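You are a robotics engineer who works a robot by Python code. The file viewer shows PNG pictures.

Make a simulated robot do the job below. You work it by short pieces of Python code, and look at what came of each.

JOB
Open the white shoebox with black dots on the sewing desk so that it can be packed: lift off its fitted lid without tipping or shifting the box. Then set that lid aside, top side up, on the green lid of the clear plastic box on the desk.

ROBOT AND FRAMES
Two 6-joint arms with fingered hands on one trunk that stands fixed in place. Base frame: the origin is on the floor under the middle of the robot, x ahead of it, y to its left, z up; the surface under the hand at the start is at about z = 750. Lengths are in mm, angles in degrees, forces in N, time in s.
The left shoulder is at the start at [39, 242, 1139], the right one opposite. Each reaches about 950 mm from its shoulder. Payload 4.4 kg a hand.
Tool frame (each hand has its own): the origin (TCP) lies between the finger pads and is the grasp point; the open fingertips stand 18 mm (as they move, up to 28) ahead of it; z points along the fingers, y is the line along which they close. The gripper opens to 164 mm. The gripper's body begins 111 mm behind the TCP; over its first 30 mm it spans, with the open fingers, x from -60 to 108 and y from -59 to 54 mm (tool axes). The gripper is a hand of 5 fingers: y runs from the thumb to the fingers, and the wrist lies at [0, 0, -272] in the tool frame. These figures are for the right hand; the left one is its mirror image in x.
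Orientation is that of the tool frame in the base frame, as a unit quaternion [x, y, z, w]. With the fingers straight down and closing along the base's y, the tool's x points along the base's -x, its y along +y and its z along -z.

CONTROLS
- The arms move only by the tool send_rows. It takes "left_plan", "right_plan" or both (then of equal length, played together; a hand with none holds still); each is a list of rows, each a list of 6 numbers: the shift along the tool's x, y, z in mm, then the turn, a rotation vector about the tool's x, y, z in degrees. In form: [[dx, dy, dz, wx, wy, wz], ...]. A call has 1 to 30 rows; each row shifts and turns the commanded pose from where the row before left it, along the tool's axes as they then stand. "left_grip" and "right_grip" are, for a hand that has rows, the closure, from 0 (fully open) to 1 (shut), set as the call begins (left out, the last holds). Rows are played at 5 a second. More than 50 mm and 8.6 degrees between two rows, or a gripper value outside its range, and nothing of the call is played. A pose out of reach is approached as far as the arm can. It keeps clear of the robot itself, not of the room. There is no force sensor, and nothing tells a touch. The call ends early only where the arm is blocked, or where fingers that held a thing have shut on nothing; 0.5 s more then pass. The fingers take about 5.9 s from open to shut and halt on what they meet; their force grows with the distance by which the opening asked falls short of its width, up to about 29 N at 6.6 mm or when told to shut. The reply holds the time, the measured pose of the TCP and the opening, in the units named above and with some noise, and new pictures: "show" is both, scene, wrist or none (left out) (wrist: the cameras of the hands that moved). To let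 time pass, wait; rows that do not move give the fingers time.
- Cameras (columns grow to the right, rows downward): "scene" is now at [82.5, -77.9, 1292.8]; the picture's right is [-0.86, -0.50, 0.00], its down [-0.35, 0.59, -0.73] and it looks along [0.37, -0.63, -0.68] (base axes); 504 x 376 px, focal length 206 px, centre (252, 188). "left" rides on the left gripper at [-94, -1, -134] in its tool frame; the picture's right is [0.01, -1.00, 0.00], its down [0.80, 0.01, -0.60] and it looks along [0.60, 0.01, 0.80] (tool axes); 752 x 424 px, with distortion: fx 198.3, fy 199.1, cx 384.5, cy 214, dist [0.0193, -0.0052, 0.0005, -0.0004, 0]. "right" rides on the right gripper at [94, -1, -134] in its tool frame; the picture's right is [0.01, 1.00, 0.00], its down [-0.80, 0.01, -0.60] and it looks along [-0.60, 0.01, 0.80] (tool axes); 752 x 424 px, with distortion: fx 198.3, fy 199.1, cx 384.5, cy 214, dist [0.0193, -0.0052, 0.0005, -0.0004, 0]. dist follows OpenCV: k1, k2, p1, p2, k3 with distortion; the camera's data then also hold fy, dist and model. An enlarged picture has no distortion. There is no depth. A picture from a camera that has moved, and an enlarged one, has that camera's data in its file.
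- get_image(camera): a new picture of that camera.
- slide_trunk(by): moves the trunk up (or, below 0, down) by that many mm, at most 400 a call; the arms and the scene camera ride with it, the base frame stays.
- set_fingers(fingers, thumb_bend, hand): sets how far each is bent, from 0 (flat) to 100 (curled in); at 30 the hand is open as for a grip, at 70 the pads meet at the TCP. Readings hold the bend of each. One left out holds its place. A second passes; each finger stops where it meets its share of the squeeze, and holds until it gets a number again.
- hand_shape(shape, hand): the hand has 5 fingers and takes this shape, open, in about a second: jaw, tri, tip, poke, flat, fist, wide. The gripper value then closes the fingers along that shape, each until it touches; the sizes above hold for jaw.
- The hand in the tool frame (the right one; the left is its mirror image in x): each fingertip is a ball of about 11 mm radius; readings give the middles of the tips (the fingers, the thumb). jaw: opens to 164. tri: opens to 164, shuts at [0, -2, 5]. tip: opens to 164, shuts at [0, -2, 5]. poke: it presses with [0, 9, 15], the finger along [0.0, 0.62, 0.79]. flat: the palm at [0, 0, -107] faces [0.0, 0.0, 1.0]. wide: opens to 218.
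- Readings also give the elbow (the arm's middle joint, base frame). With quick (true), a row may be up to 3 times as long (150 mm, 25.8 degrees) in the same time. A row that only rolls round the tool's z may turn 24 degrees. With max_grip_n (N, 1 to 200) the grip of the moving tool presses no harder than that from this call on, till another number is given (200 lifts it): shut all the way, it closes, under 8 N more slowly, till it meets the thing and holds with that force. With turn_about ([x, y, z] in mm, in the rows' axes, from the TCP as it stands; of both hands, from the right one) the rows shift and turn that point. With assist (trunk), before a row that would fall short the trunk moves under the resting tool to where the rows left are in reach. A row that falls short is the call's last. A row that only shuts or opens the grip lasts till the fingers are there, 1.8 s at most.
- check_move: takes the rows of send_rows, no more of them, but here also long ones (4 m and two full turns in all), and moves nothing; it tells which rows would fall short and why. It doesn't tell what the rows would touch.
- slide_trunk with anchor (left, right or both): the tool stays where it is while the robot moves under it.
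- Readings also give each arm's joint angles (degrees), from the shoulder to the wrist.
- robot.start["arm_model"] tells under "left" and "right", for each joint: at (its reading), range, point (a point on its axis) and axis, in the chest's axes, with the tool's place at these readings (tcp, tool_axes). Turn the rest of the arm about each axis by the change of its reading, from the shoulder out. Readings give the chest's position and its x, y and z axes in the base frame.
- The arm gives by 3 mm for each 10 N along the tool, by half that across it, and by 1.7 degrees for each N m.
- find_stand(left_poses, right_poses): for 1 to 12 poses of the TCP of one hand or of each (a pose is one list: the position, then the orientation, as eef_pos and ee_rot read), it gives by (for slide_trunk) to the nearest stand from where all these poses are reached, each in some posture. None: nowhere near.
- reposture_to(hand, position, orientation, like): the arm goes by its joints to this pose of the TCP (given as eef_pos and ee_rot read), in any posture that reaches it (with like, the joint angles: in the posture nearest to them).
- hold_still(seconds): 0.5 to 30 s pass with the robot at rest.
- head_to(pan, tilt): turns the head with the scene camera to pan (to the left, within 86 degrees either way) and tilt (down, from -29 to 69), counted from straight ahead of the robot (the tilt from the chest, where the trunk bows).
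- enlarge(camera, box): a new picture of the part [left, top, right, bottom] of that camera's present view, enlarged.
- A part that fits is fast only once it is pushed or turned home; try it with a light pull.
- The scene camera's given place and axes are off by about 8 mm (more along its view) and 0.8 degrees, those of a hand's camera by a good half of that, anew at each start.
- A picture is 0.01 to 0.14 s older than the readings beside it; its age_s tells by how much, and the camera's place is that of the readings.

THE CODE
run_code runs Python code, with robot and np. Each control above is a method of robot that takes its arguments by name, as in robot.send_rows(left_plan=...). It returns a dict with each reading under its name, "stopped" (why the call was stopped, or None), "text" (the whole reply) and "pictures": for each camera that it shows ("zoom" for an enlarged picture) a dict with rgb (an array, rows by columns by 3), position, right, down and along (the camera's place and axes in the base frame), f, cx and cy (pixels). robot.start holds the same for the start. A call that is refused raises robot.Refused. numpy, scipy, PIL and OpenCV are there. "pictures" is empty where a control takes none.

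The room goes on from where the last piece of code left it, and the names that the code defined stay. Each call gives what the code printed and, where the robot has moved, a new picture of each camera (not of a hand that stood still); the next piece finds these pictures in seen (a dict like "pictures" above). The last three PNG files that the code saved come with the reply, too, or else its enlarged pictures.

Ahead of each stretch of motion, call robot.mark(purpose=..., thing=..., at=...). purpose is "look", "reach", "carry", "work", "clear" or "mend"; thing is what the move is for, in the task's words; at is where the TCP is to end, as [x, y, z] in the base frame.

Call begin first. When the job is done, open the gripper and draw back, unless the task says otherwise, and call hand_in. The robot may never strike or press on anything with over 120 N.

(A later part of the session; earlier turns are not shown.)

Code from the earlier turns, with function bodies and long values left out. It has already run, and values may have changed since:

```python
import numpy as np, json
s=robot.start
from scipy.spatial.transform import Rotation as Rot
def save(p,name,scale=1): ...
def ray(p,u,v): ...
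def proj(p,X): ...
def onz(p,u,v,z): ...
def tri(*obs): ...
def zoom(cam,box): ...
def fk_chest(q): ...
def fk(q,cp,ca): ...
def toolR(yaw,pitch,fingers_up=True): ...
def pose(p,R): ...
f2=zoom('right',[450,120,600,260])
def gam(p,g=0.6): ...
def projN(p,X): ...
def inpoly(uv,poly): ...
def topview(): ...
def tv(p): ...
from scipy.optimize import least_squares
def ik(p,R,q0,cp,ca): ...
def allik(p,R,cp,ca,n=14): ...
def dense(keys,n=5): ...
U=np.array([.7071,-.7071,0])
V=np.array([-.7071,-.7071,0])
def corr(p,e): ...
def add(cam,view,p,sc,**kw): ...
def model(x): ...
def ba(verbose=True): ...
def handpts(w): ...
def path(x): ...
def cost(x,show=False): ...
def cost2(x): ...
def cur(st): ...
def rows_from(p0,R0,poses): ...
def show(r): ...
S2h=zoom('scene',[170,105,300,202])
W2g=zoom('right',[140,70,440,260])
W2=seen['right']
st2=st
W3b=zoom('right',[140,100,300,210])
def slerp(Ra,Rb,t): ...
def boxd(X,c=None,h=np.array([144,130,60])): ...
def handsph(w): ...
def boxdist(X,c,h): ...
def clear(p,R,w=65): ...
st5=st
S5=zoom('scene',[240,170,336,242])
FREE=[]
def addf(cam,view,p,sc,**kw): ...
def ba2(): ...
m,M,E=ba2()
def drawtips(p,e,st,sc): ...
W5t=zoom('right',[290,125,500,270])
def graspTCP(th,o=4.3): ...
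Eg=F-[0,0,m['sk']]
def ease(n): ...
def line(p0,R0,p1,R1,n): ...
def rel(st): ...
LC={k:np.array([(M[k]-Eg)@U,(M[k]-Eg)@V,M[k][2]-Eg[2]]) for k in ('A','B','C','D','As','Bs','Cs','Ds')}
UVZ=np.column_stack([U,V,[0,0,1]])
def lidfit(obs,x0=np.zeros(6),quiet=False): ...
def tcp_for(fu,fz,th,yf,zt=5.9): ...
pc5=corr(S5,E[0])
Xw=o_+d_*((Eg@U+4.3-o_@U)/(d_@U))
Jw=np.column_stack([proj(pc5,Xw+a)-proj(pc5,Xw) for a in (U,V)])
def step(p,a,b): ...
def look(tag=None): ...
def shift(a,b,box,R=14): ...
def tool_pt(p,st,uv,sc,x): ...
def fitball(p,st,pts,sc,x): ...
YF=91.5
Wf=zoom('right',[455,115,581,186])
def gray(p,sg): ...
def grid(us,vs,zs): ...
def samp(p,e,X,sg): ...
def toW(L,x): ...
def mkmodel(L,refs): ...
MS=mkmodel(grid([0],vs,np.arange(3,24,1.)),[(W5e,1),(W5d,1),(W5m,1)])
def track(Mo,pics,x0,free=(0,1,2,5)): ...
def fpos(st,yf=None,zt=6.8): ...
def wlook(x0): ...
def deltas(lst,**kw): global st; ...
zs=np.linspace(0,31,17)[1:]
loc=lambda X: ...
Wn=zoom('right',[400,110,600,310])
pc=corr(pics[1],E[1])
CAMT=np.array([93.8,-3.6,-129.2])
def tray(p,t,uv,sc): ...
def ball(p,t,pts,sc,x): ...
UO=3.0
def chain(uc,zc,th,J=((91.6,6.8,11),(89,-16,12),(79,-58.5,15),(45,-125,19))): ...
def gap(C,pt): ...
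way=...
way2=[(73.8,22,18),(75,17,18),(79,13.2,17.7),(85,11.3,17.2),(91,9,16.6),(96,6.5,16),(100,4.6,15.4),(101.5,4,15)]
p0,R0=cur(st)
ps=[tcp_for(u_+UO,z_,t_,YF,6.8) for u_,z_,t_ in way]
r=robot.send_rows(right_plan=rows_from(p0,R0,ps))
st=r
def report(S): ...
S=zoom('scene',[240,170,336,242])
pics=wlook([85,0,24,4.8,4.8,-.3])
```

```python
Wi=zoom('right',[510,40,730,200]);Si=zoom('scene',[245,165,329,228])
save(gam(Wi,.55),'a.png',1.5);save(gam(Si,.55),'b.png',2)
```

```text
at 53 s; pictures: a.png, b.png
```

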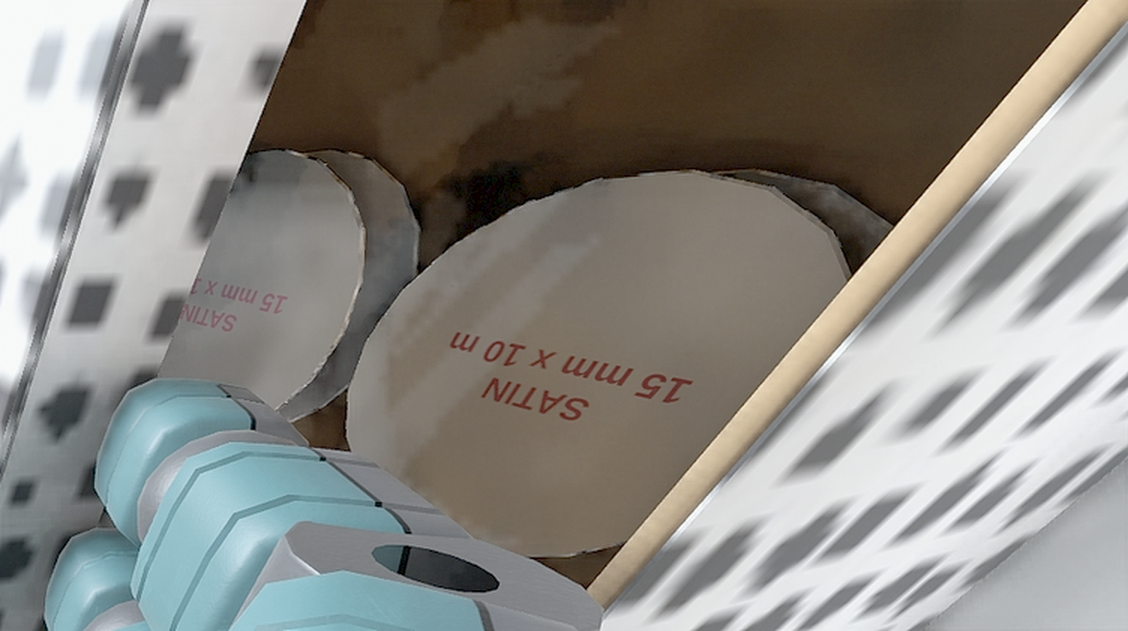

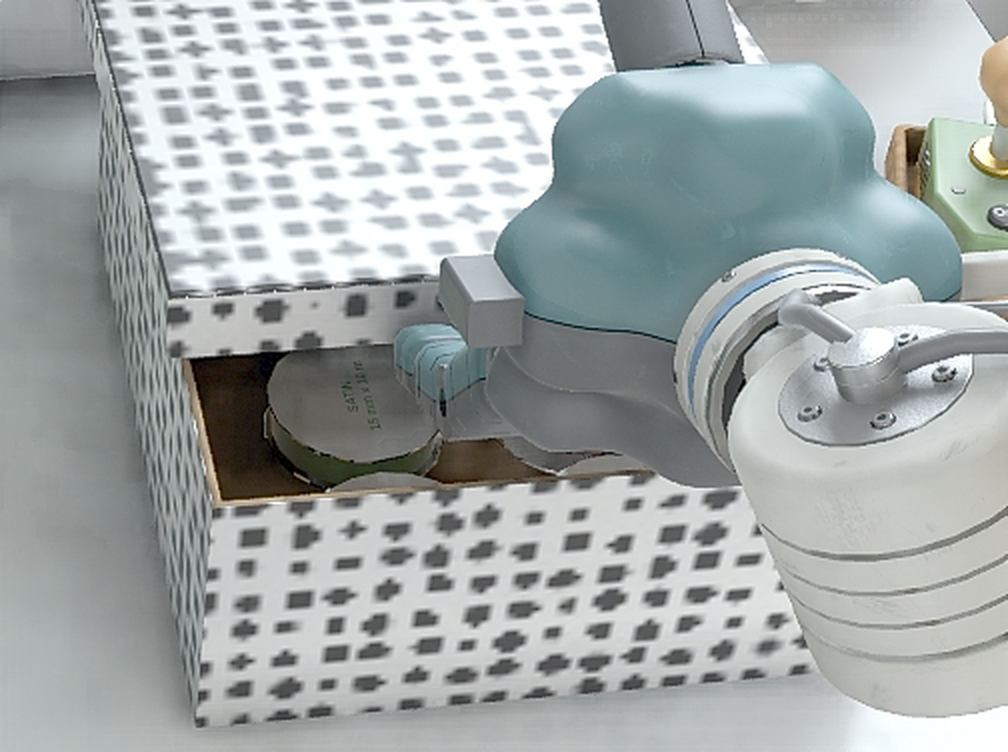

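```python
dd=[]
for zz_ in (-70,-45,-20):
    a=max(loc(onz(corr(Wi,E[1]),u/1.5,v/1.5,Eg[2]+zz_))[0] for u,v in ((346,420),(360,355),(400,290),(440,255)));b=loc(onz(corr(Si,E[0]),600/2,457/2,Eg[2]+zz_))[0];dd.append(abs(a-b));print(zz_,a,b)
assert np.argmin(dd)==0
print('box corner',loc(onz(corr(Si,E[0]),196/2,727/2,m['z0'])),'was',loc(onz(corr(S5,E[0]),229/2,602/2,m['z0'])),'rim inner',[loc(onz(corr(Wi,E[1]),u/1.5,v/1.5,Eg[2]+24)) for u,v in ((1088,0),(588,590))])
p0,R0=cur(st);ps=[tcp_for(u_+UO+0.3,z_-0.3,t_,YF,6.8) for u_,z_,t_ in way2]
robot.mark(purpose='reach',thing='front skirt of the shoebox lid',at=[float(x) for x in ps[-1][0]])
r=robot.send_rows(right_plan=rows_from(p0,R0,ps));show(r);st=r;rel(st)
pics=wlook([86,0,25,4.8,4.8,-.3]);save(zoom('scene',[225,140,345,230]),'a.png',2);save(gam(zoom('right',[400,100,700,310]),.7),'c.png',1.5)
```

```text
-70 110.42926084841937 109.23429439905397
-45 95.68939775910313 86.17224669156133
-20 80.94953466978693 63.110198984068816
box corner [  14.43 -126.14  -91.55] was [   4.6  -125.5   -91.55] rim inner [array([ 17.38, 101.49,  24.  ]), array([17.5 , 47.36, 24.  ])]
{'stopped': None, 'clock': 55.4, 'right_eef_pos': [352.1, -708.5, 935.8], 'right_ee_rot': [-0.306, 0.733, -0.562, 0.231], 'right_gripper_width': 161.5, 'right_bend': [31.0, 31.0], 'right_fingertips': [[42.6, 91.8, 7.1], [13.8, 91.5, 5.9], [-14.3, 91.9, 6.8], [-42.5, 91.8, 7.2], [0.2, -95.7, 3.3]], 'right_joint angles': [-37.5, 60.3, 0.0, 111.1, -37.1, -50.7, -69.9], 'right_elbow': [-124.3, -537.7, 1164.2], 'chest position': [5.0, -1.2, 1298.5]}
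tcp [ 352.1 -708.5  935.8] yaw -45.00 pitch 15.17 roll 0.30 tips(u,v,z) [[105.1, 42.0, 4.5], [103.9, 13.2, 5.0], [104.7, -14.9, 4.2], [105.0, -43.1, 4.1], [150.4, -1.4, 186.3]]
lid (array([89.28,  2.07, 25.2 ,  4.8 ,  4.8 , -0.3 ]), 0.044) cam [ -8.28  95.14 131.57]
at 55 s; pictures: scene, right, a.png, c.png
```

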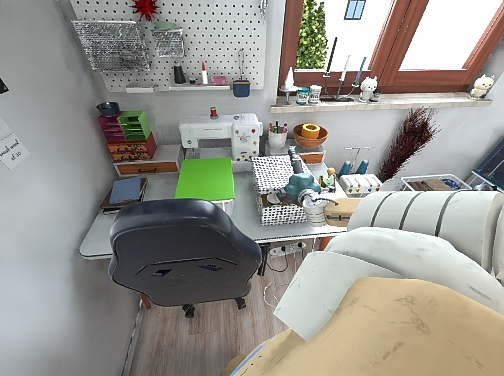

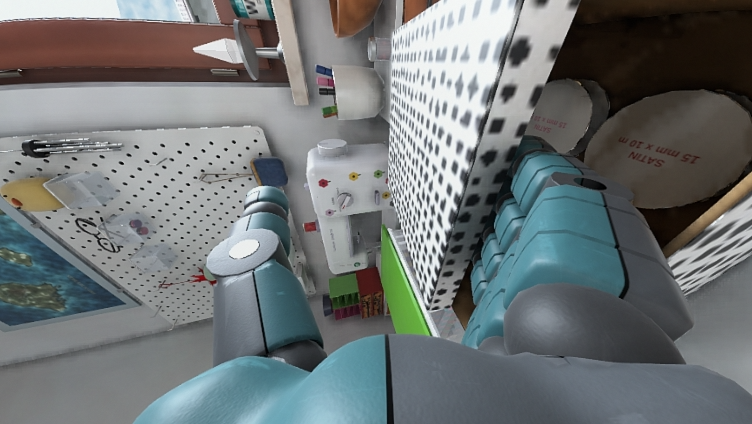

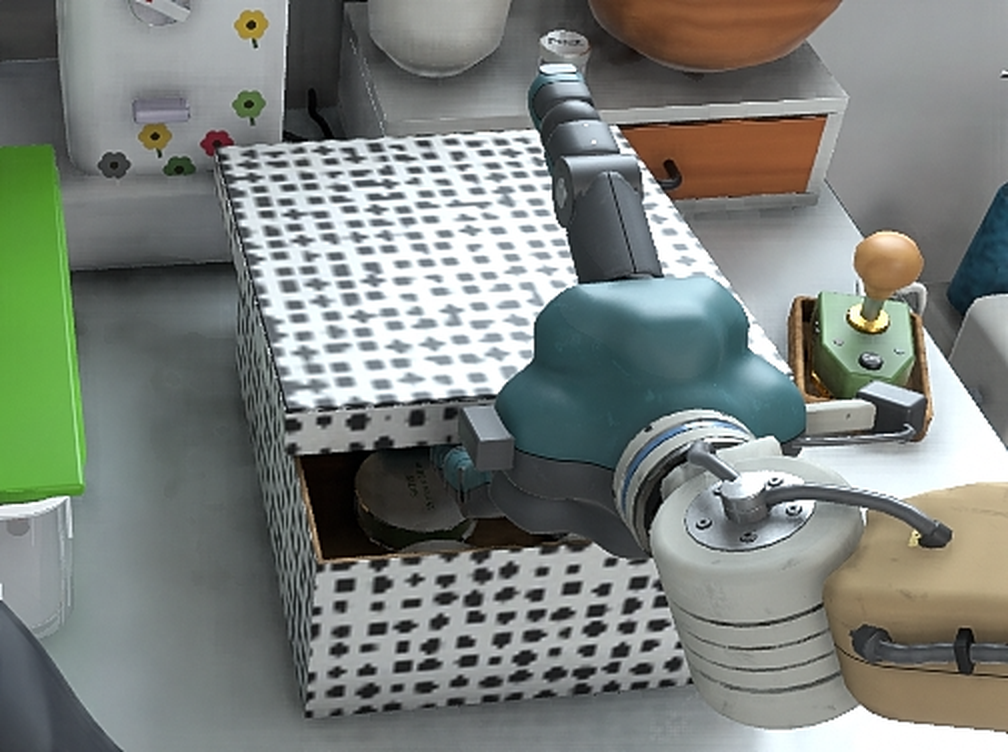

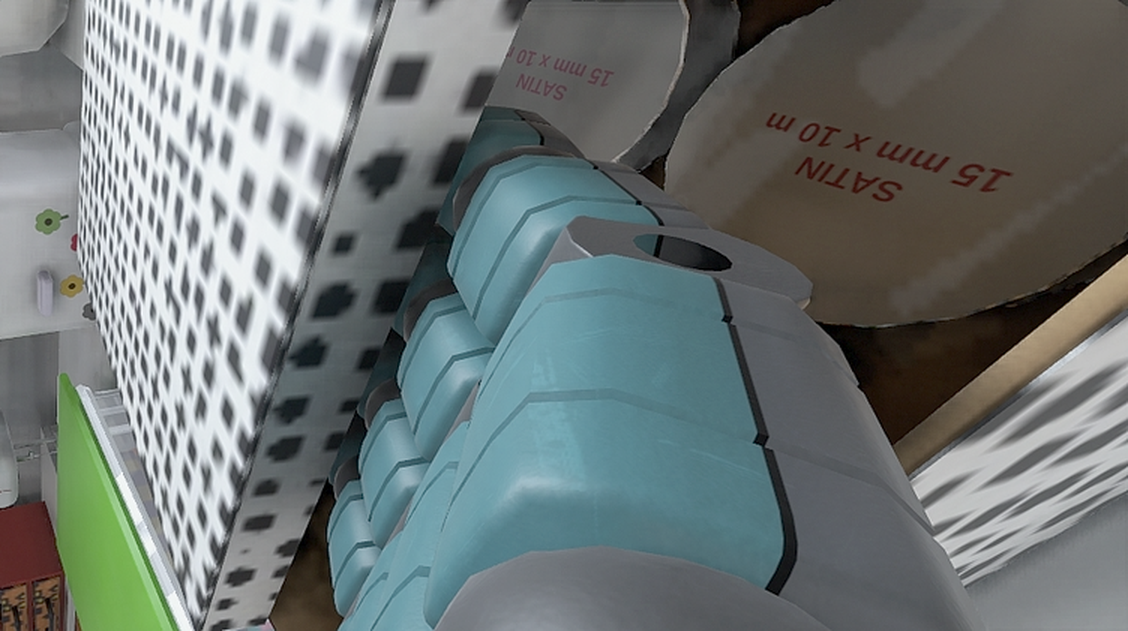

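```python
robot.mark(purpose='work',thing='lift the lid off the dotted shoebox',at=st['right_eef_pos'])
r=robot.set_fingers(hand='right',fingers=64);show(r);st=r;rel(st)
S20=zoom('scene',[225,135,345,225]);W20=zoom('right',[290,100,560,320])
save(S20,'a.png',2);save(gam(W20,.8),'c.png',1.5)
```

```text
{'stopped': None, 'clock': 56.6, 'right_eef_pos': [352.1, -708.6, 935.8], 'right_ee_rot': [-0.306, 0.733, -0.562, 0.231], 'right_gripper_width': 132.9, 'right_bend': [52.0, 31.0], 'right_fingertips': [[43.3, 46.1, 14.5], [14.1, 46.3, 14.1], [-13.5, 45.8, 14.1], [-43.0, 45.6, 13.6], [0.2, -95.7, 3.3]], 'right_joint angles': [-37.5, 60.3, 0.0, 111.1, -37.1, -50.7, -69.9], 'right_elbow': [-124.3, -537.7, 1164.2], 'chest position': [5.2, -1.6, 1299.9]}
tcp [ 352.1 -708.6  935.8] yaw -45.00 pitch 15.17 roll 0.30 tips(u,v,z) [[124.2, 42.5, 46.7], [123.8, 13.3, 46.5], [123.9, -14.3, 46.8], [123.4, -43.8, 47.0], [150.5, -1.4, 186.3]]
at 57 s; pictures: scene, right, a.png, c.png
```

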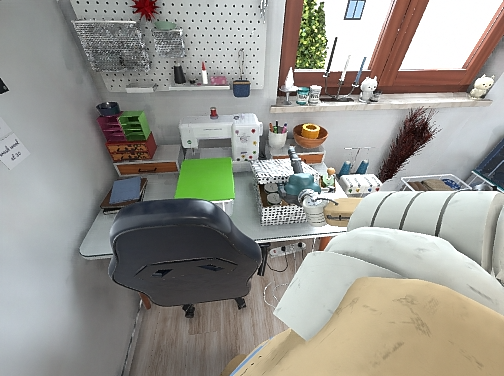

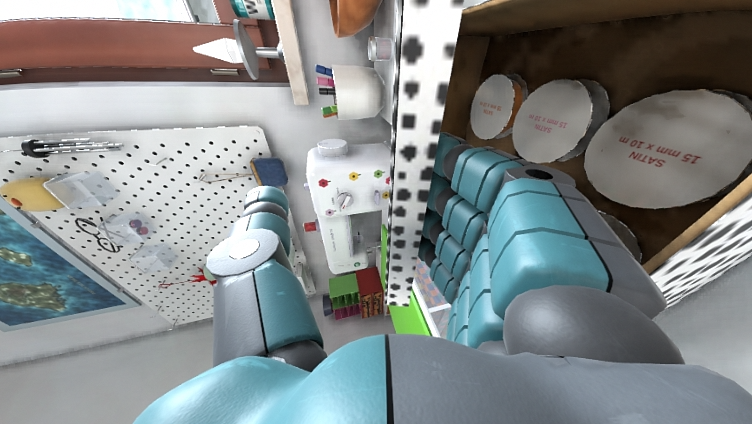

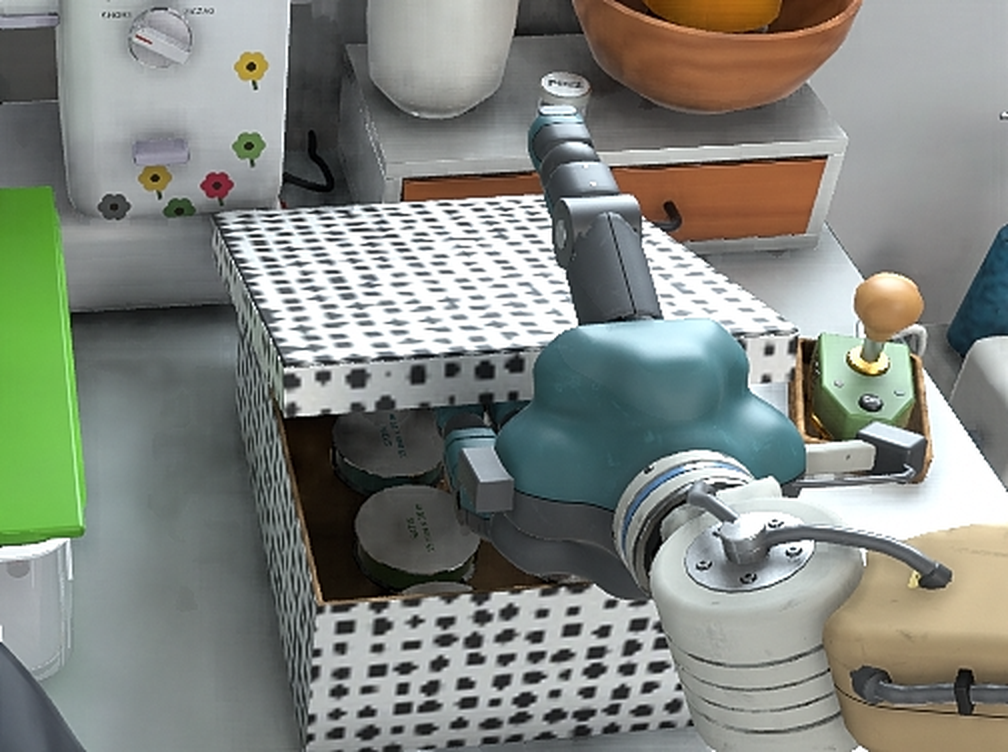

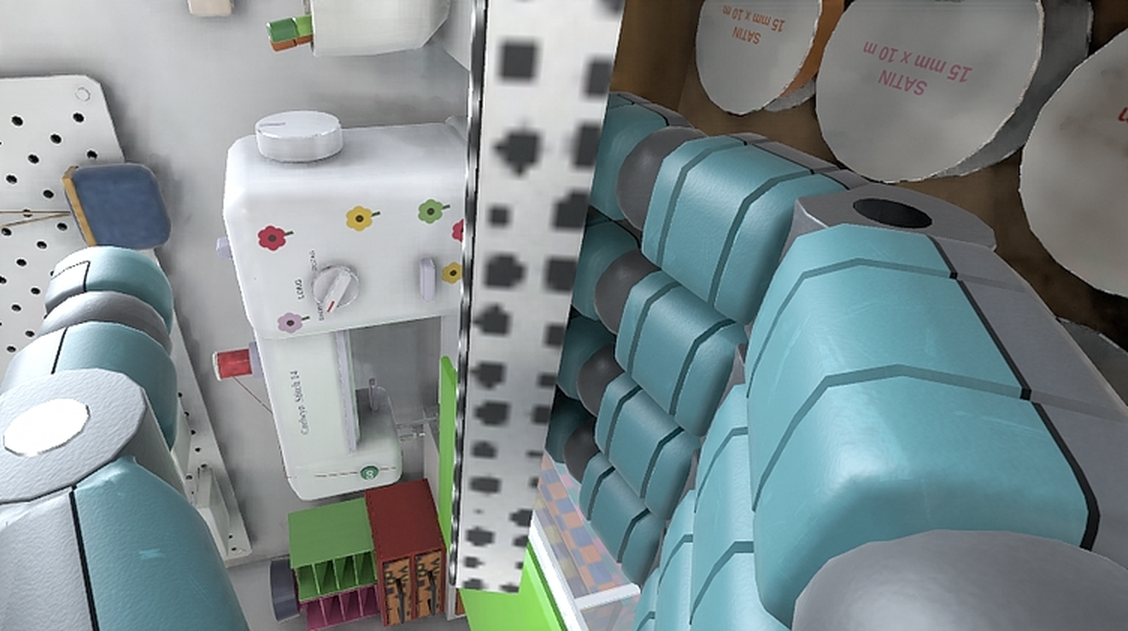

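```python
def lidinfo(x,st,tips=None):
    R=Rot.from_rotvec(np.radians(x[3:])).as_matrix()@UVZ;o=Eg+x[:3]
    print('E',loc(o),'tilt %.1f yaw %.1f roll %.1f'%(-np.degrees(np.arcsin(R[2,0])),np.degrees(np.arctan2(R[1,0],R[0,0])),np.degrees(np.arcsin(R[2,1]))))
    p,Rh=cur(st);hz=Rh[:,2]*[1,1,0];hz/=np.linalg.norm(hz)
    T=np.array(tips if tips is not None else st['right_fingertips'])@Rh.T+p-hz*UO
    print('tips in lid frame',((T-o)@R).round(1).tolist())
    return o,R
x,out=lidfit([(S20,0,2,dict(A=(281,365),B=(212,211),D=(798,331),As=(284,418))),(W20,1,1.5,dict(A=(448,587),As=(517,593)))])
lidinfo(x,st,[[0,23,9]]);print({k:loc(v) for k,v in out.items()})
W21=zoom('right',[290,100,560,320]);print(shift(W20,W21,(850,200,1000,320)))
```

```text
rms 1.45 {'A': [111.7, -0.1, 66.5], 'B': [94.4, -1.0, -31.8], 'C': [93.9, -1.0, -35.6], 'D': [111.1, -0.1, 62.7], 'As': [102.3, -0.5, 68.2], 'Bs': [85.0, -1.4, -30.2], 'Cs': [84.5, -1.4, -34.0], 'Ds': [101.8, -0.5, 64.4]}
E [102.03  -0.52  66.29] tilt 19.9 yaw -44.8 roll -0.8
tips in lid frame [[17.4, -0.5, 10.5]]
{'A': array([ 111.74, -129.98,   94.1 ]), 'B': array([ 383.5 , -130.72,   -4.27]), 'C': array([382.84, 128.99,  -8.07]), 'D': array([111.08, 129.73,  90.3 ]), 'As': array([ 102.36, -130.38,   68.19]), 'Bs': array([ 374.12, -131.12,  -30.18]), 'Cs': array([373.46, 128.58, -33.98]), 'Ds': array([101.7 , 129.33,  64.39])}
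[-0.03, 0.0, 1.0]
at 57 s; pictures: 177_zoom.png
```

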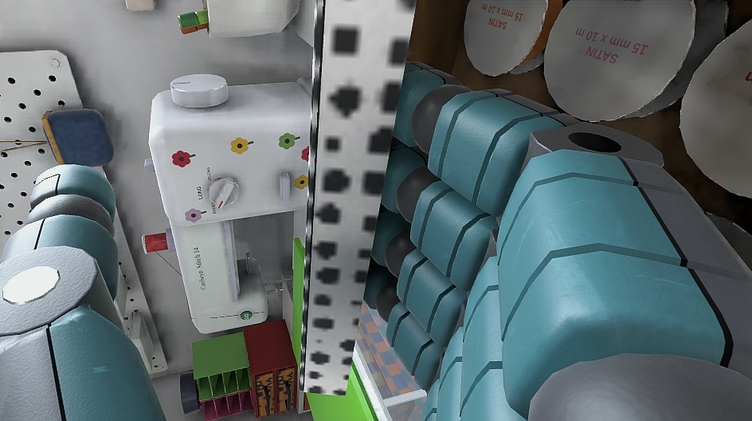

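```python
r=robot.set_fingers(hand='right',thumb_bend=71);show(r)
r=robot.hold_still(seconds=0.7);show(r);st=r;rel(st)
def lidtrack(x0,boxes=([350,225,500,330],[370,0,560,125]),free=(0,1,2,3,4,5)):
    pics=[zoom('right',list(b)) for b in boxes]
    a,e=track(MS,[(p,1) for p in pics],x0,free=(0,1,2,5));a,e=track(MS,[(p,1) for p in pics],a,free=free);print('fit',a,e)
    return a
xl=lidtrack([102,0,66,14,14,0]);lidinfo(np.r_[UVZ@xl[:3],xl[3:]],st)
W22=zoom('right',[290,100,560,320]);save(drawtips(W22,E[1],st,1.5),'a.png')
```

```text
{'stopped': None, 'clock': 58.3, 'right_eef_pos': [352.2, -708.6, 935.8], 'right_ee_rot': [-0.306, 0.733, -0.562, 0.231], 'right_gripper_width': 51.2, 'right_bend': [64.0, 70.0], 'right_fingertips': [[43.0, 23.5, 6.6], [13.8, 23.6, 6.2], [-13.5, 24.4, 7.9], [-42.7, 23.5, 6.7], [-0.2, -26.1, 9.2]], 'right_joint angles': [-37.5, 60.3, 0.0, 111.1, -37.1, -50.7, -69.8], 'right_elbow': [-124.3, -537.7, 1164.2], 'chest position': [5.3, -1.6, 1299.9]}
{'stopped': None, 'clock': 59.0, 'right_eef_pos': [352.5, -708.8, 936.2], 'right_ee_rot': [-0.305, 0.732, -0.564, 0.231], 'right_gripper_width': 42.1, 'right_bend': [63.0, 73.0], 'right_fingertips': [[43.0, 25.6, 7.5], [13.8, 24.8, 7.7], [-14.3, 25.4, 6.9], [-43.4, 25.2, 6.2], [0.5, -12.9, 1.6]], 'right_joint angles': [-37.4, 60.2, 0.0, 111.0, -37.5, -50.7, -69.7], 'right_elbow': [-123.4, -536.1, 1164.3], 'chest position': [5.4, -1.6, 1299.9]}
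tcp [ 352.5 -708.8  936.2] yaw -45.11 pitch 14.91 roll 0.34 tips(u,v,z) [[123.3, 42.0, 68.8], [123.7, 12.8, 69.3], [122.8, -15.3, 68.8], [122.2, -44.4, 69.0], [127.5, -0.7, 107.2]]
fit [98.15  0.42 74.54 15.77 15.57 -0.57] 0.051
E [98.15  0.42 74.54] tilt 22.2 yaw -45.6 roll -0.0
tips in lid frame [[23.1, 41.3, 3.2], [23.0, 12.1, 3.7], [22.1, -16.0, 2.8], [21.2, -45.1, 2.6], [12.1, -1.5, 40.2]]
at 59 s; pictures: scene, right, a.png
```

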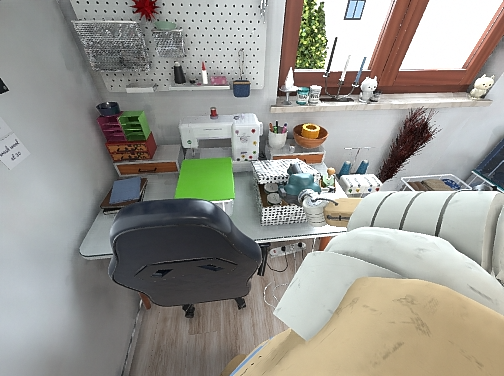

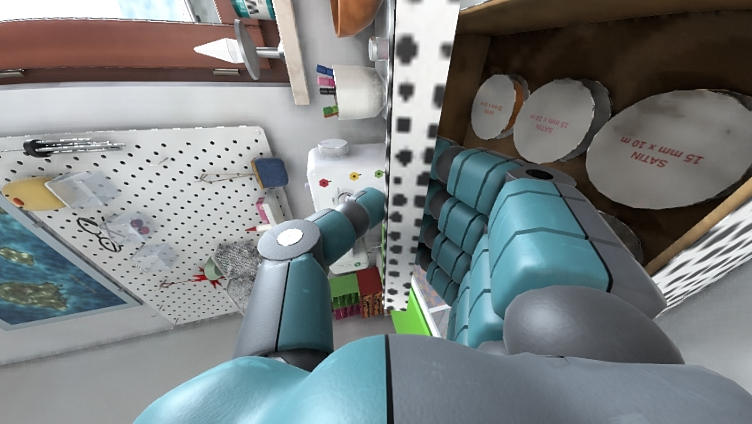

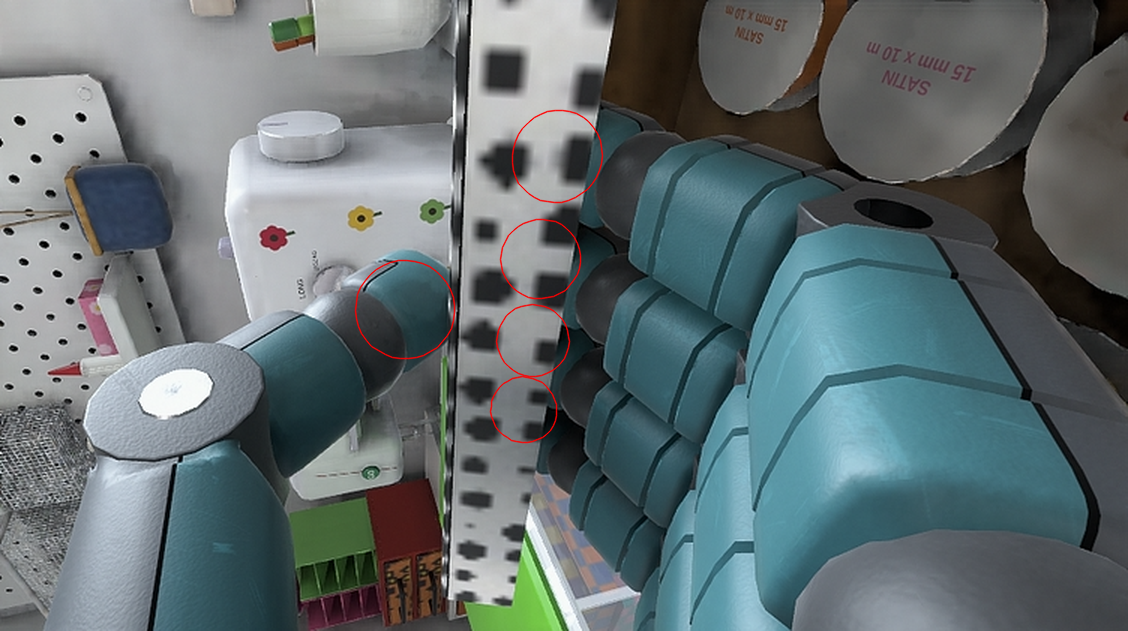

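```python
r=robot.set_fingers(hand='right',thumb_bend=75);show(r);st=r;rel(st)
xl=lidtrack([92,0,64,13,13,-.5]);lidinfo(np.r_[UVZ@xl[:3],xl[3:]],st)
W23=zoom('right',[290,100,560,320]);save(drawtips(W23,E[1],st,1.5),'a.png');S23=zoom('scene',[225,135,345,225]);save(S23,'b.png',2)
```

```text
{'stopped': None, 'clock': 60.0, 'right_eef_pos': [352.3, -708.7, 937.0], 'right_ee_rot': [-0.304, 0.729, -0.567, 0.232], 'right_gripper_width': 40.8, 'right_bend': [64.0, 74.0], 'right_fingertips': [[43.1, 22.9, 7.6], [13.9, 23.0, 8.1], [-14.4, 22.9, 8.1], [-42.4, 22.8, 8.1], [-0.4, -11.1, 0.7]], 'right_joint angles': [-37.3, 59.7, 0.0, 110.8, -38.3, -50.6, -69.6], 'right_elbow': [-124.1, -535.8, 1160.5], 'chest position': [5.2, -1.3, 1299.9]}
tcp [ 352.3 -708.7  937. ] yaw -45.11 pitch 14.40 roll 0.37 tips(u,v,z) [[124.1, 42.2, 72.2], [124.6, 13.0, 71.8], [124.6, -15.3, 71.7], [124.6, -43.3, 71.6], [125.9, -1.6, 106.5]]
fit [87.81  3.28 69.38 22.61 30.44  0.15] 0.221
E [87.81  3.28 69.38] tilt 37.4 yaw -47.0 roll 5.1
tips in lid frame [[25.8, 40.0, 18.9], [25.6, 10.9, 21.5], [24.9, -17.2, 24.1], [24.2, -45.1, 26.5], [5.1, -0.4, 51.1]]
at 60 s; pictures: scene, a.png, b.png
```

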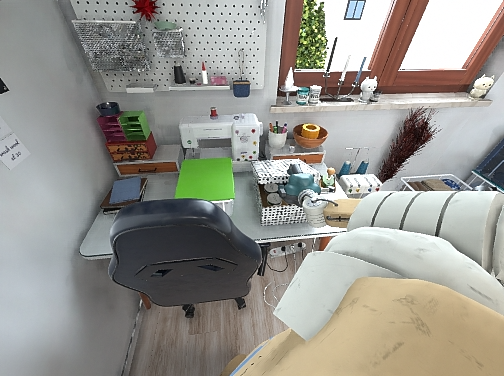

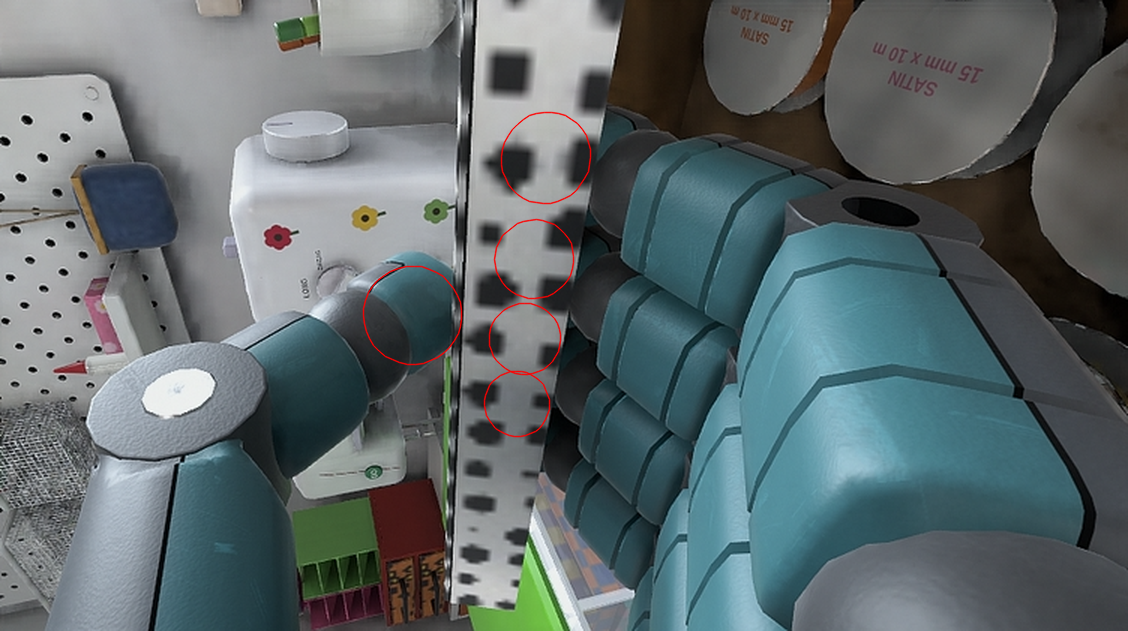

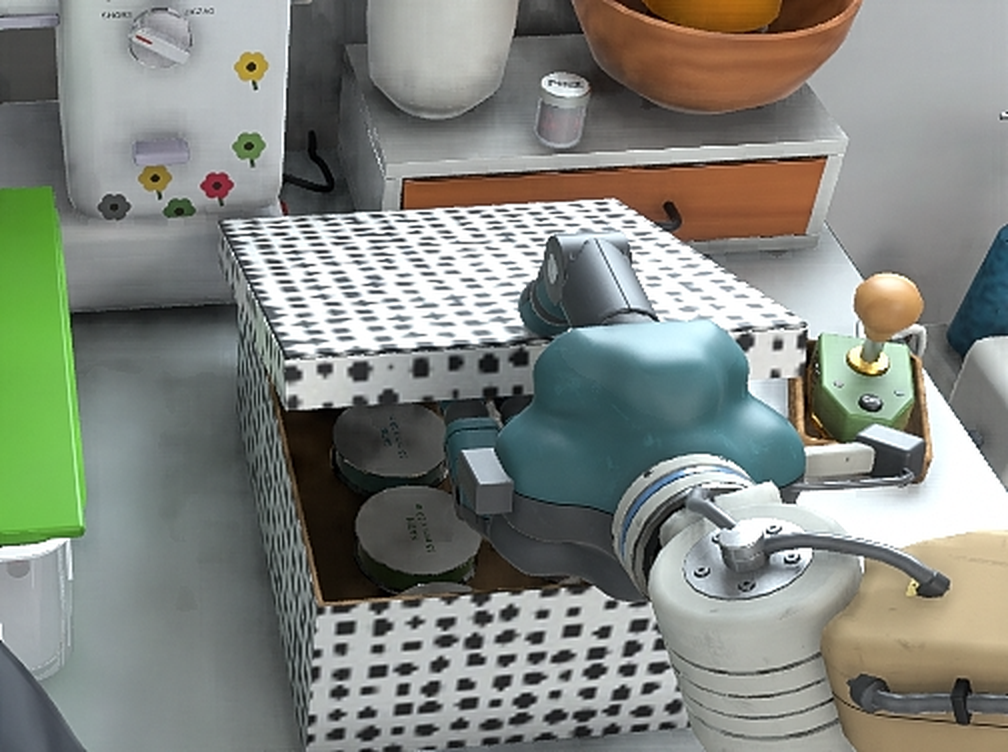

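```python
xl=lidtrack([96.5,0.4,74,15.5,15.5,-.5]);lidinfo(np.r_[UVZ@xl[:3],xl[3:]],st)
Wz=zoom('right',[385,110,525,290]);save(gam(Wz,.6),'a.png',1.5)
Wz2=zoom('right',[400,115,526,186]);save(gam(Wz2,.6),'b.png',1.5)
```

```text
fit [95.75  1.27 75.06 15.68 15.47 -0.62] 0.051
E [95.75  1.27 75.06] tilt 22.0 yaw -45.6 roll -0.0
tips in lid frame [[25.0, 40.6, 7.0], [25.3, 11.4, 6.7], [25.1, -16.9, 6.5], [24.9, -44.9, 6.3], [13.3, -3.2, 39.4]]
at 60 s; pictures: a.png, b.png
```

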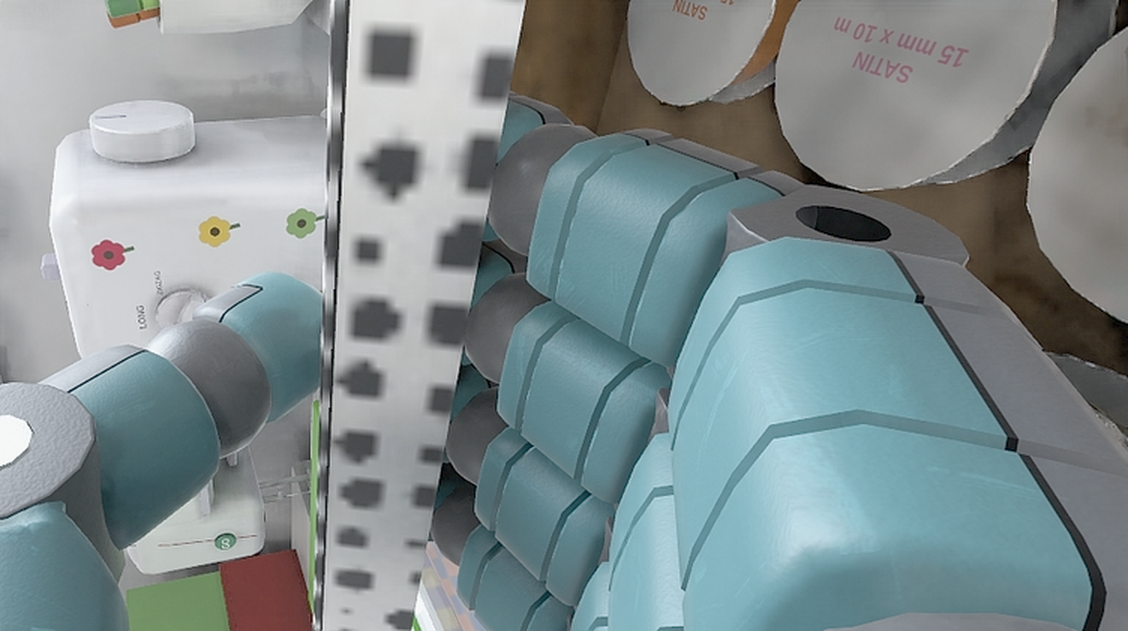

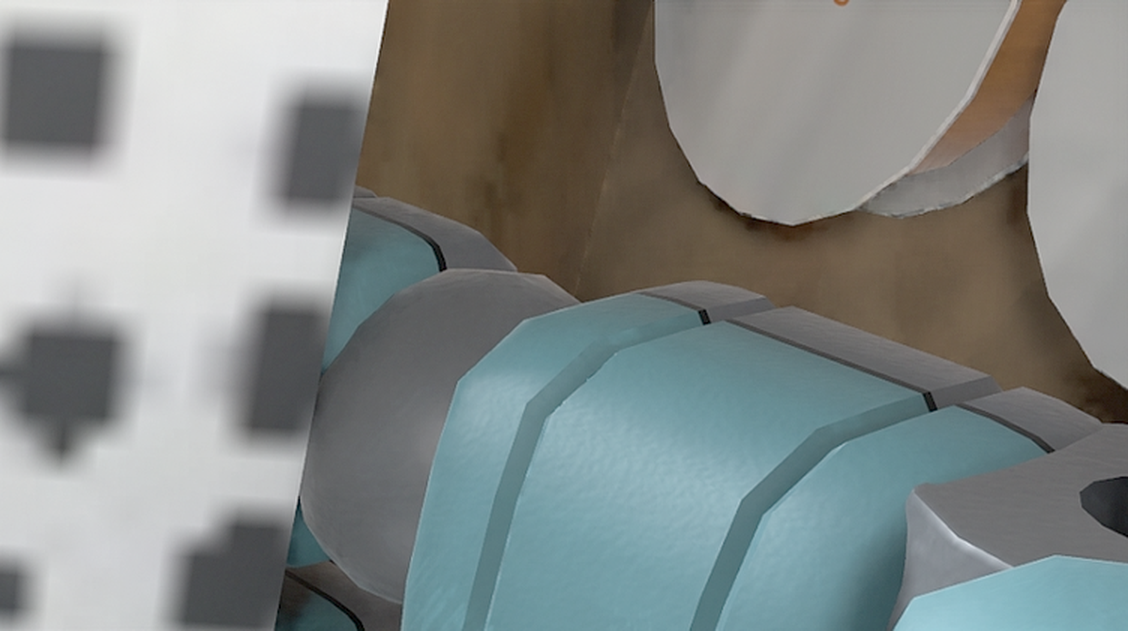

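```python
def inlid(pt_tool,p,xl):
    Rh=cur(st)[1];X=corr(p,E[1])['position']+Rh@(np.array(pt_tool)-CAMT)
    R=Rot.from_rotvec(np.radians(xl[3:])).as_matrix()@UVZ
    return R.T@(X-Eg-UVZ@xl[:3])
b1=ball(Wz2,st,[(400,600),(350,575),(305,505),(325,372),(385,300),(450,270),(545,275),(578,300)],1.5,43);print(b1)
b2=ball(Wz,st,[(497,383),(472,360),(465,335),(475,298),(500,277),(525,272)],1.5,14.3);print(b2)
print('DIP in lid',inlid([43,b1[0],b1[1]],Wz2,xl),'tips',[inlid(t,Wz2,xl) for t in st['right_fingertips']])
d=tray(Wz,st,(843,223),1.5);pp=CAMT+d*(56.5-CAMT[0])/d[0];print('PIP',pp,inlid(pp,Wz2,xl))
```

```text
[40.81 -9.16 11.89]
[ 40.21 -11.29  11.9 ]
DIP in lid [ 10.43  42.26 -13.26] tips [array([24.66, 42.05,  6.71]), array([24.95, 12.85,  6.37]), array([ 24.73, -15.45,   6.18]), array([ 24.52, -43.45,   5.98]), array([12.99, -1.71, 39.04])]
PIP [ 56.5   62.58 -49.47] [-26.55  56.31 -40.04]
at 60 s; pictures: none, as the robot has not moved
```

```python
r=robot.set_fingers(hand='right',thumb_bend=78);st=r
p0,R0=cur(st);piv=np.array([0,40.8,-9.2]);fc=p0+R0@piv;R1=toolR(m['yaw'],8,False)
ps=[]
for t in ease(6):
    R=slerp(R0,R1,t);ps.append((fc-R@piv,R))
r=robot.send_rows(right_plan=rows_from(p0,R0,ps));show(r);st=r;rel(st)
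def lidtrack2(inits,boxes=([350,225,500,330],[370,0,560,125])):
    pics=[(zoom('right',list(b)),1) for b in boxes]
    best=min((track(MS,pics,x0,free=(0,1,2,5)) for x0 in inits),key=lambda a:a[1])
    a,e=track(MS,pics,best[0],free=range(6));print('fit',a,e)
    lidinfo(np.r_[UVZ@a[:3],a[3:]],st);print('by camera',[inlid(t,pics[0][0],a).round(1).tolist() for t in st['right_fingertips']])
    return a
xl=lidtrack2([[u_,1,z_,14.5,14.5,-.5] for u_,z_ in ((94,74),(91,71),(89,68))])
W24=zoom('right',[290,100,560,320]);save(drawtips(W24,E[1],st,1.5),'a.png');S24=zoom('scene',[225,135,345,225]);save(S24,'b.png',2)
```

```text
{'stopped': None, 'clock': 62.8, 'right_eef_pos': [349.3, -704.4, 938.4], 'right_ee_rot': [-0.292, 0.698, -0.604, 0.25], 'right_gripper_width': 38.4, 'right_bend': [65.0, 74.0], 'right_fingertips': [[43.0, 22.4, 7.0], [14.0, 22.4, 6.5], [-13.8, 21.9, 7.7], [-42.9, 21.7, 7.1], [-0.2, -9.5, 0.0]], 'right_joint angles': [-36.2, 53.5, 0.0, 108.2, -50.7, -49.6, -65.6], 'right_elbow': [-134.8, -513.5, 1133.0], 'chest position': [5.2, -1.5, 1299.9]}
tcp [ 349.3 -704.4  938.4] yaw -44.81 pitch 8.35 roll 0.21 tips(u,v,z) [[121.1, 41.1, 74.4], [120.5, 12.1, 74.3], [121.7, -15.8, 74.5], [121.0, -44.8, 74.7], [118.7, -2.3, 106.8]]
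fit [90.74  0.42 74.57 15.37 15.32 -0.72] 0.053
E [90.74  0.42 74.57] tilt 21.7 yaw -45.7 roll 0.1
tips in lid frame [[26.0, 40.3, 10.0], [25.1, 11.3, 9.7], [25.8, -16.5, 10.2], [24.7, -45.6, 10.1], [11.2, -2.9, 39.1]]
by camera [[26.5, 41.7, 10.0], [25.6, 12.7, 9.7], [26.2, -15.1, 10.2], [25.2, -44.2, 10.0], [11.7, -1.6, 39.1]]
at 63 s; pictures: scene, right, a.png, b.png
```

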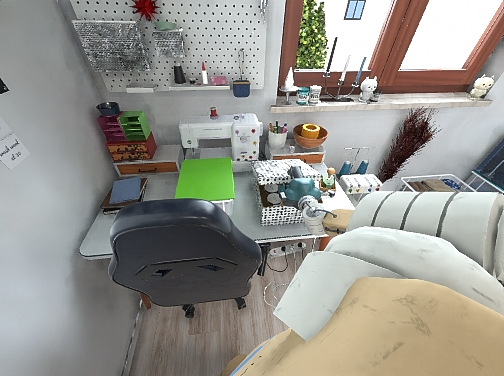

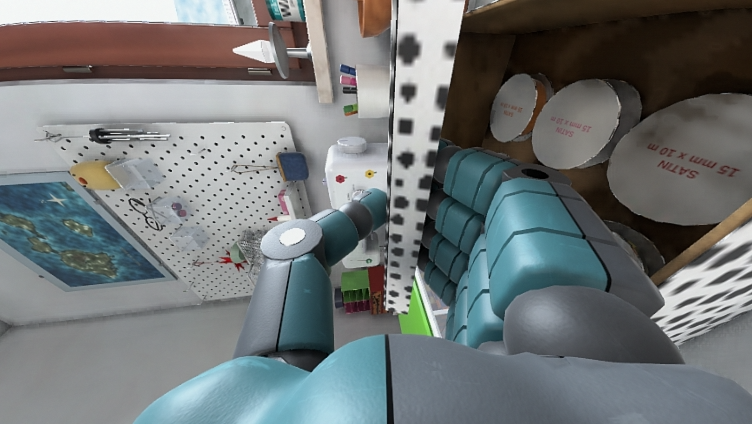

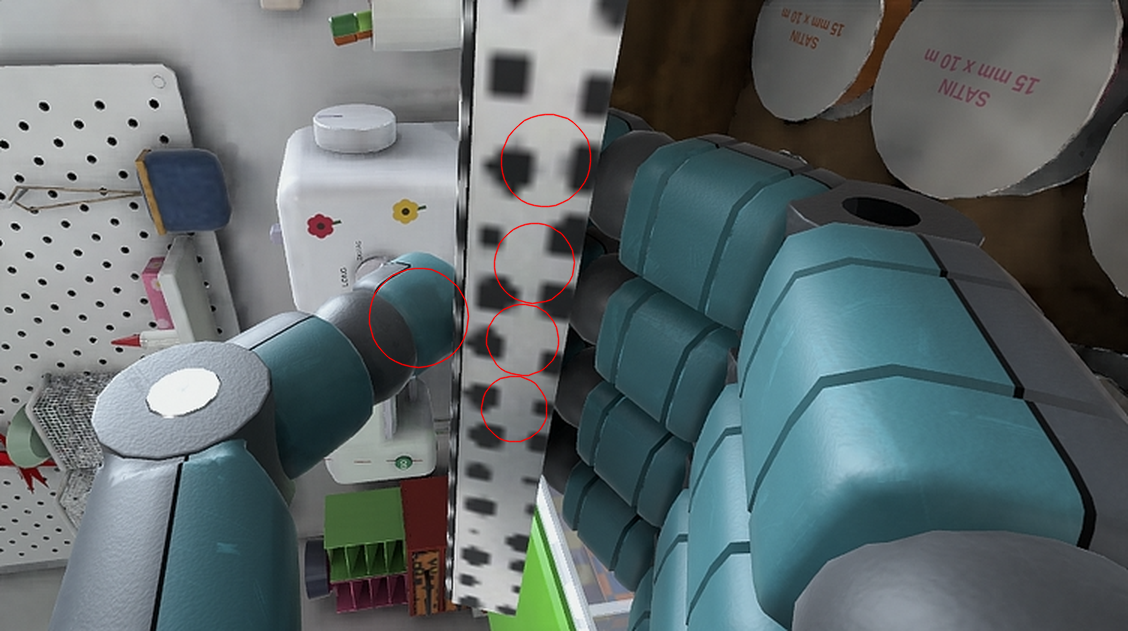

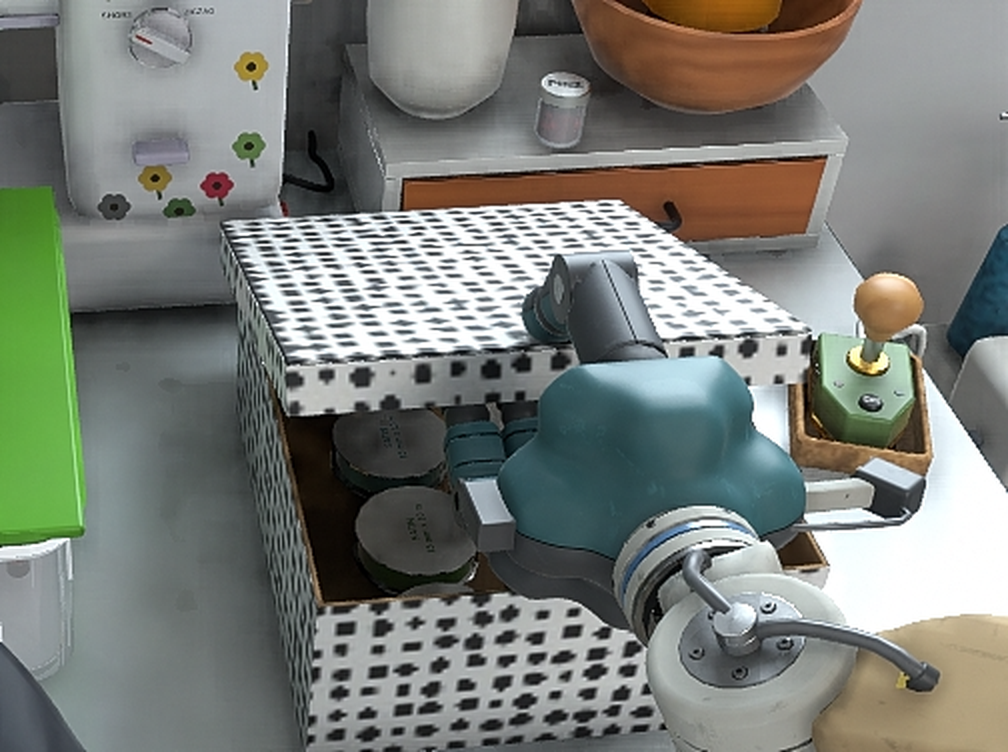

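```python
def lidpose(xl): return Eg+UVZ@xl[:3],Rot.from_rotvec(np.radians(xl[3:])).as_matrix()@UVZ
p0,R0=cur(st);oE,RL=lidpose(xl);eT=R0.T@(oE-p0);print('E in tool',eT)
yaw0=np.degrees(np.arctan2(R0[1,2],R0[0,2]));R1=toolR(yaw0+0.4,3,False)
E1=Eg+UVZ@np.array([36,0,104.])
ps=[]
for t in ease(12):
    R=slerp(R0,R1,min(1,t*2));ps.append((oE+(E1-oE)*t-R@eT,R))
robot.mark(purpose='work',thing='lift the lid off the dotted shoebox',at=[float(x) for x in ps[-1][0]])
r=robot.send_rows(right_plan=rows_from(p0,R0,ps));show(r);st=r;rel(st)
def predict(st,tilt):
    p,R=cur(st);yw=np.arctan2(R[1,2],R[0,2])
    Rr=Rot.from_rotvec([0,0,yw+np.radians(45-0.8)])*Rot.from_rotvec(-V*np.radians(tilt))
    return np.r_[loc(p+R@eT),np.degrees(Rr.as_rotvec())]
xl=lidtrack2([predict(st,t) for t in (17,21)])
oE,RL=lidpose(xl);print({k:loc(oE+RL@v) for k,v in LC.items()})
W25=zoom('right',[290,100,560,320]);save(drawtips(W25,E[1],st,1.5),'a.png');S25=zoom('scene',[225,140,345,230]);save(S25,'b.png',2)
```

```text
E in tool [  2.26  26.42 -22.97]
{'stopped': None, 'clock': 65.3, 'right_eef_pos': [308.7, -665.4, 971.1], 'right_ee_rot': [-0.282, 0.671, -0.632, 0.267], 'right_gripper_width': 34.8, 'right_bend': [67.0, 76.0], 'right_fingertips': [[43.7, 19.7, 5.2], [13.6, 19.0, 5.1], [-13.7, 19.7, 5.2], [-43.4, 18.2, 4.4], [0.6, -5.0, -0.3]], 'right_joint angles': [-43.9, 51.1, 0.0, 116.9, -60.4, -55.2, -62.1], 'right_elbow': [-173.3, -499.3, 1142.8], 'chest position': [4.4, -0.9, 1300.5]}
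tcp [ 308.7 -665.4  971.1] yaw -44.30 pitch 3.38 roll -0.11 tips(u,v,z) [[65.6, 42.7, 110.0], [65.1, 12.6, 110.8], [64.9, -14.7, 110.1], [63.8, -44.4, 111.7], [61.0, -0.3, 135.1]]
fit [ 28.96   0.82 101.13  12.84  12.78  -2.01] 0.216
E [ 28.96   0.82 101.13] tilt 18.1 yaw -47.1 roll 0.3
tips in lid frame [[30.6, 40.8, 19.2], [28.9, 10.7, 19.6], [27.9, -16.5, 18.7], [25.4, -46.2, 19.7], [17.0, -1.9, 41.3]]
by camera [[32.8, 41.3, 17.6], [31.1, 11.3, 18.0], [30.1, -16.0, 17.1], [27.6, -45.6, 18.1], [19.2, -1.4, 39.7]]
{'A': array([  42.08, -128.79,  126.68]), 'B': array([ 316.58, -118.72,   36.83]), 'C': array([307.48, 140.85,  38.1 ]), 'D': array([ 32.98, 130.78, 127.96]), 'As': array([  33.51, -128.96,  100.49]), 'Bs': array([ 308.01, -118.9 ,   10.64]), 'Cs': array([298.91, 140.68,  11.91]), 'Ds': array([ 24.41, 130.61, 101.77])}
at 65 s; pictures: scene, right, a.png, b.png
```

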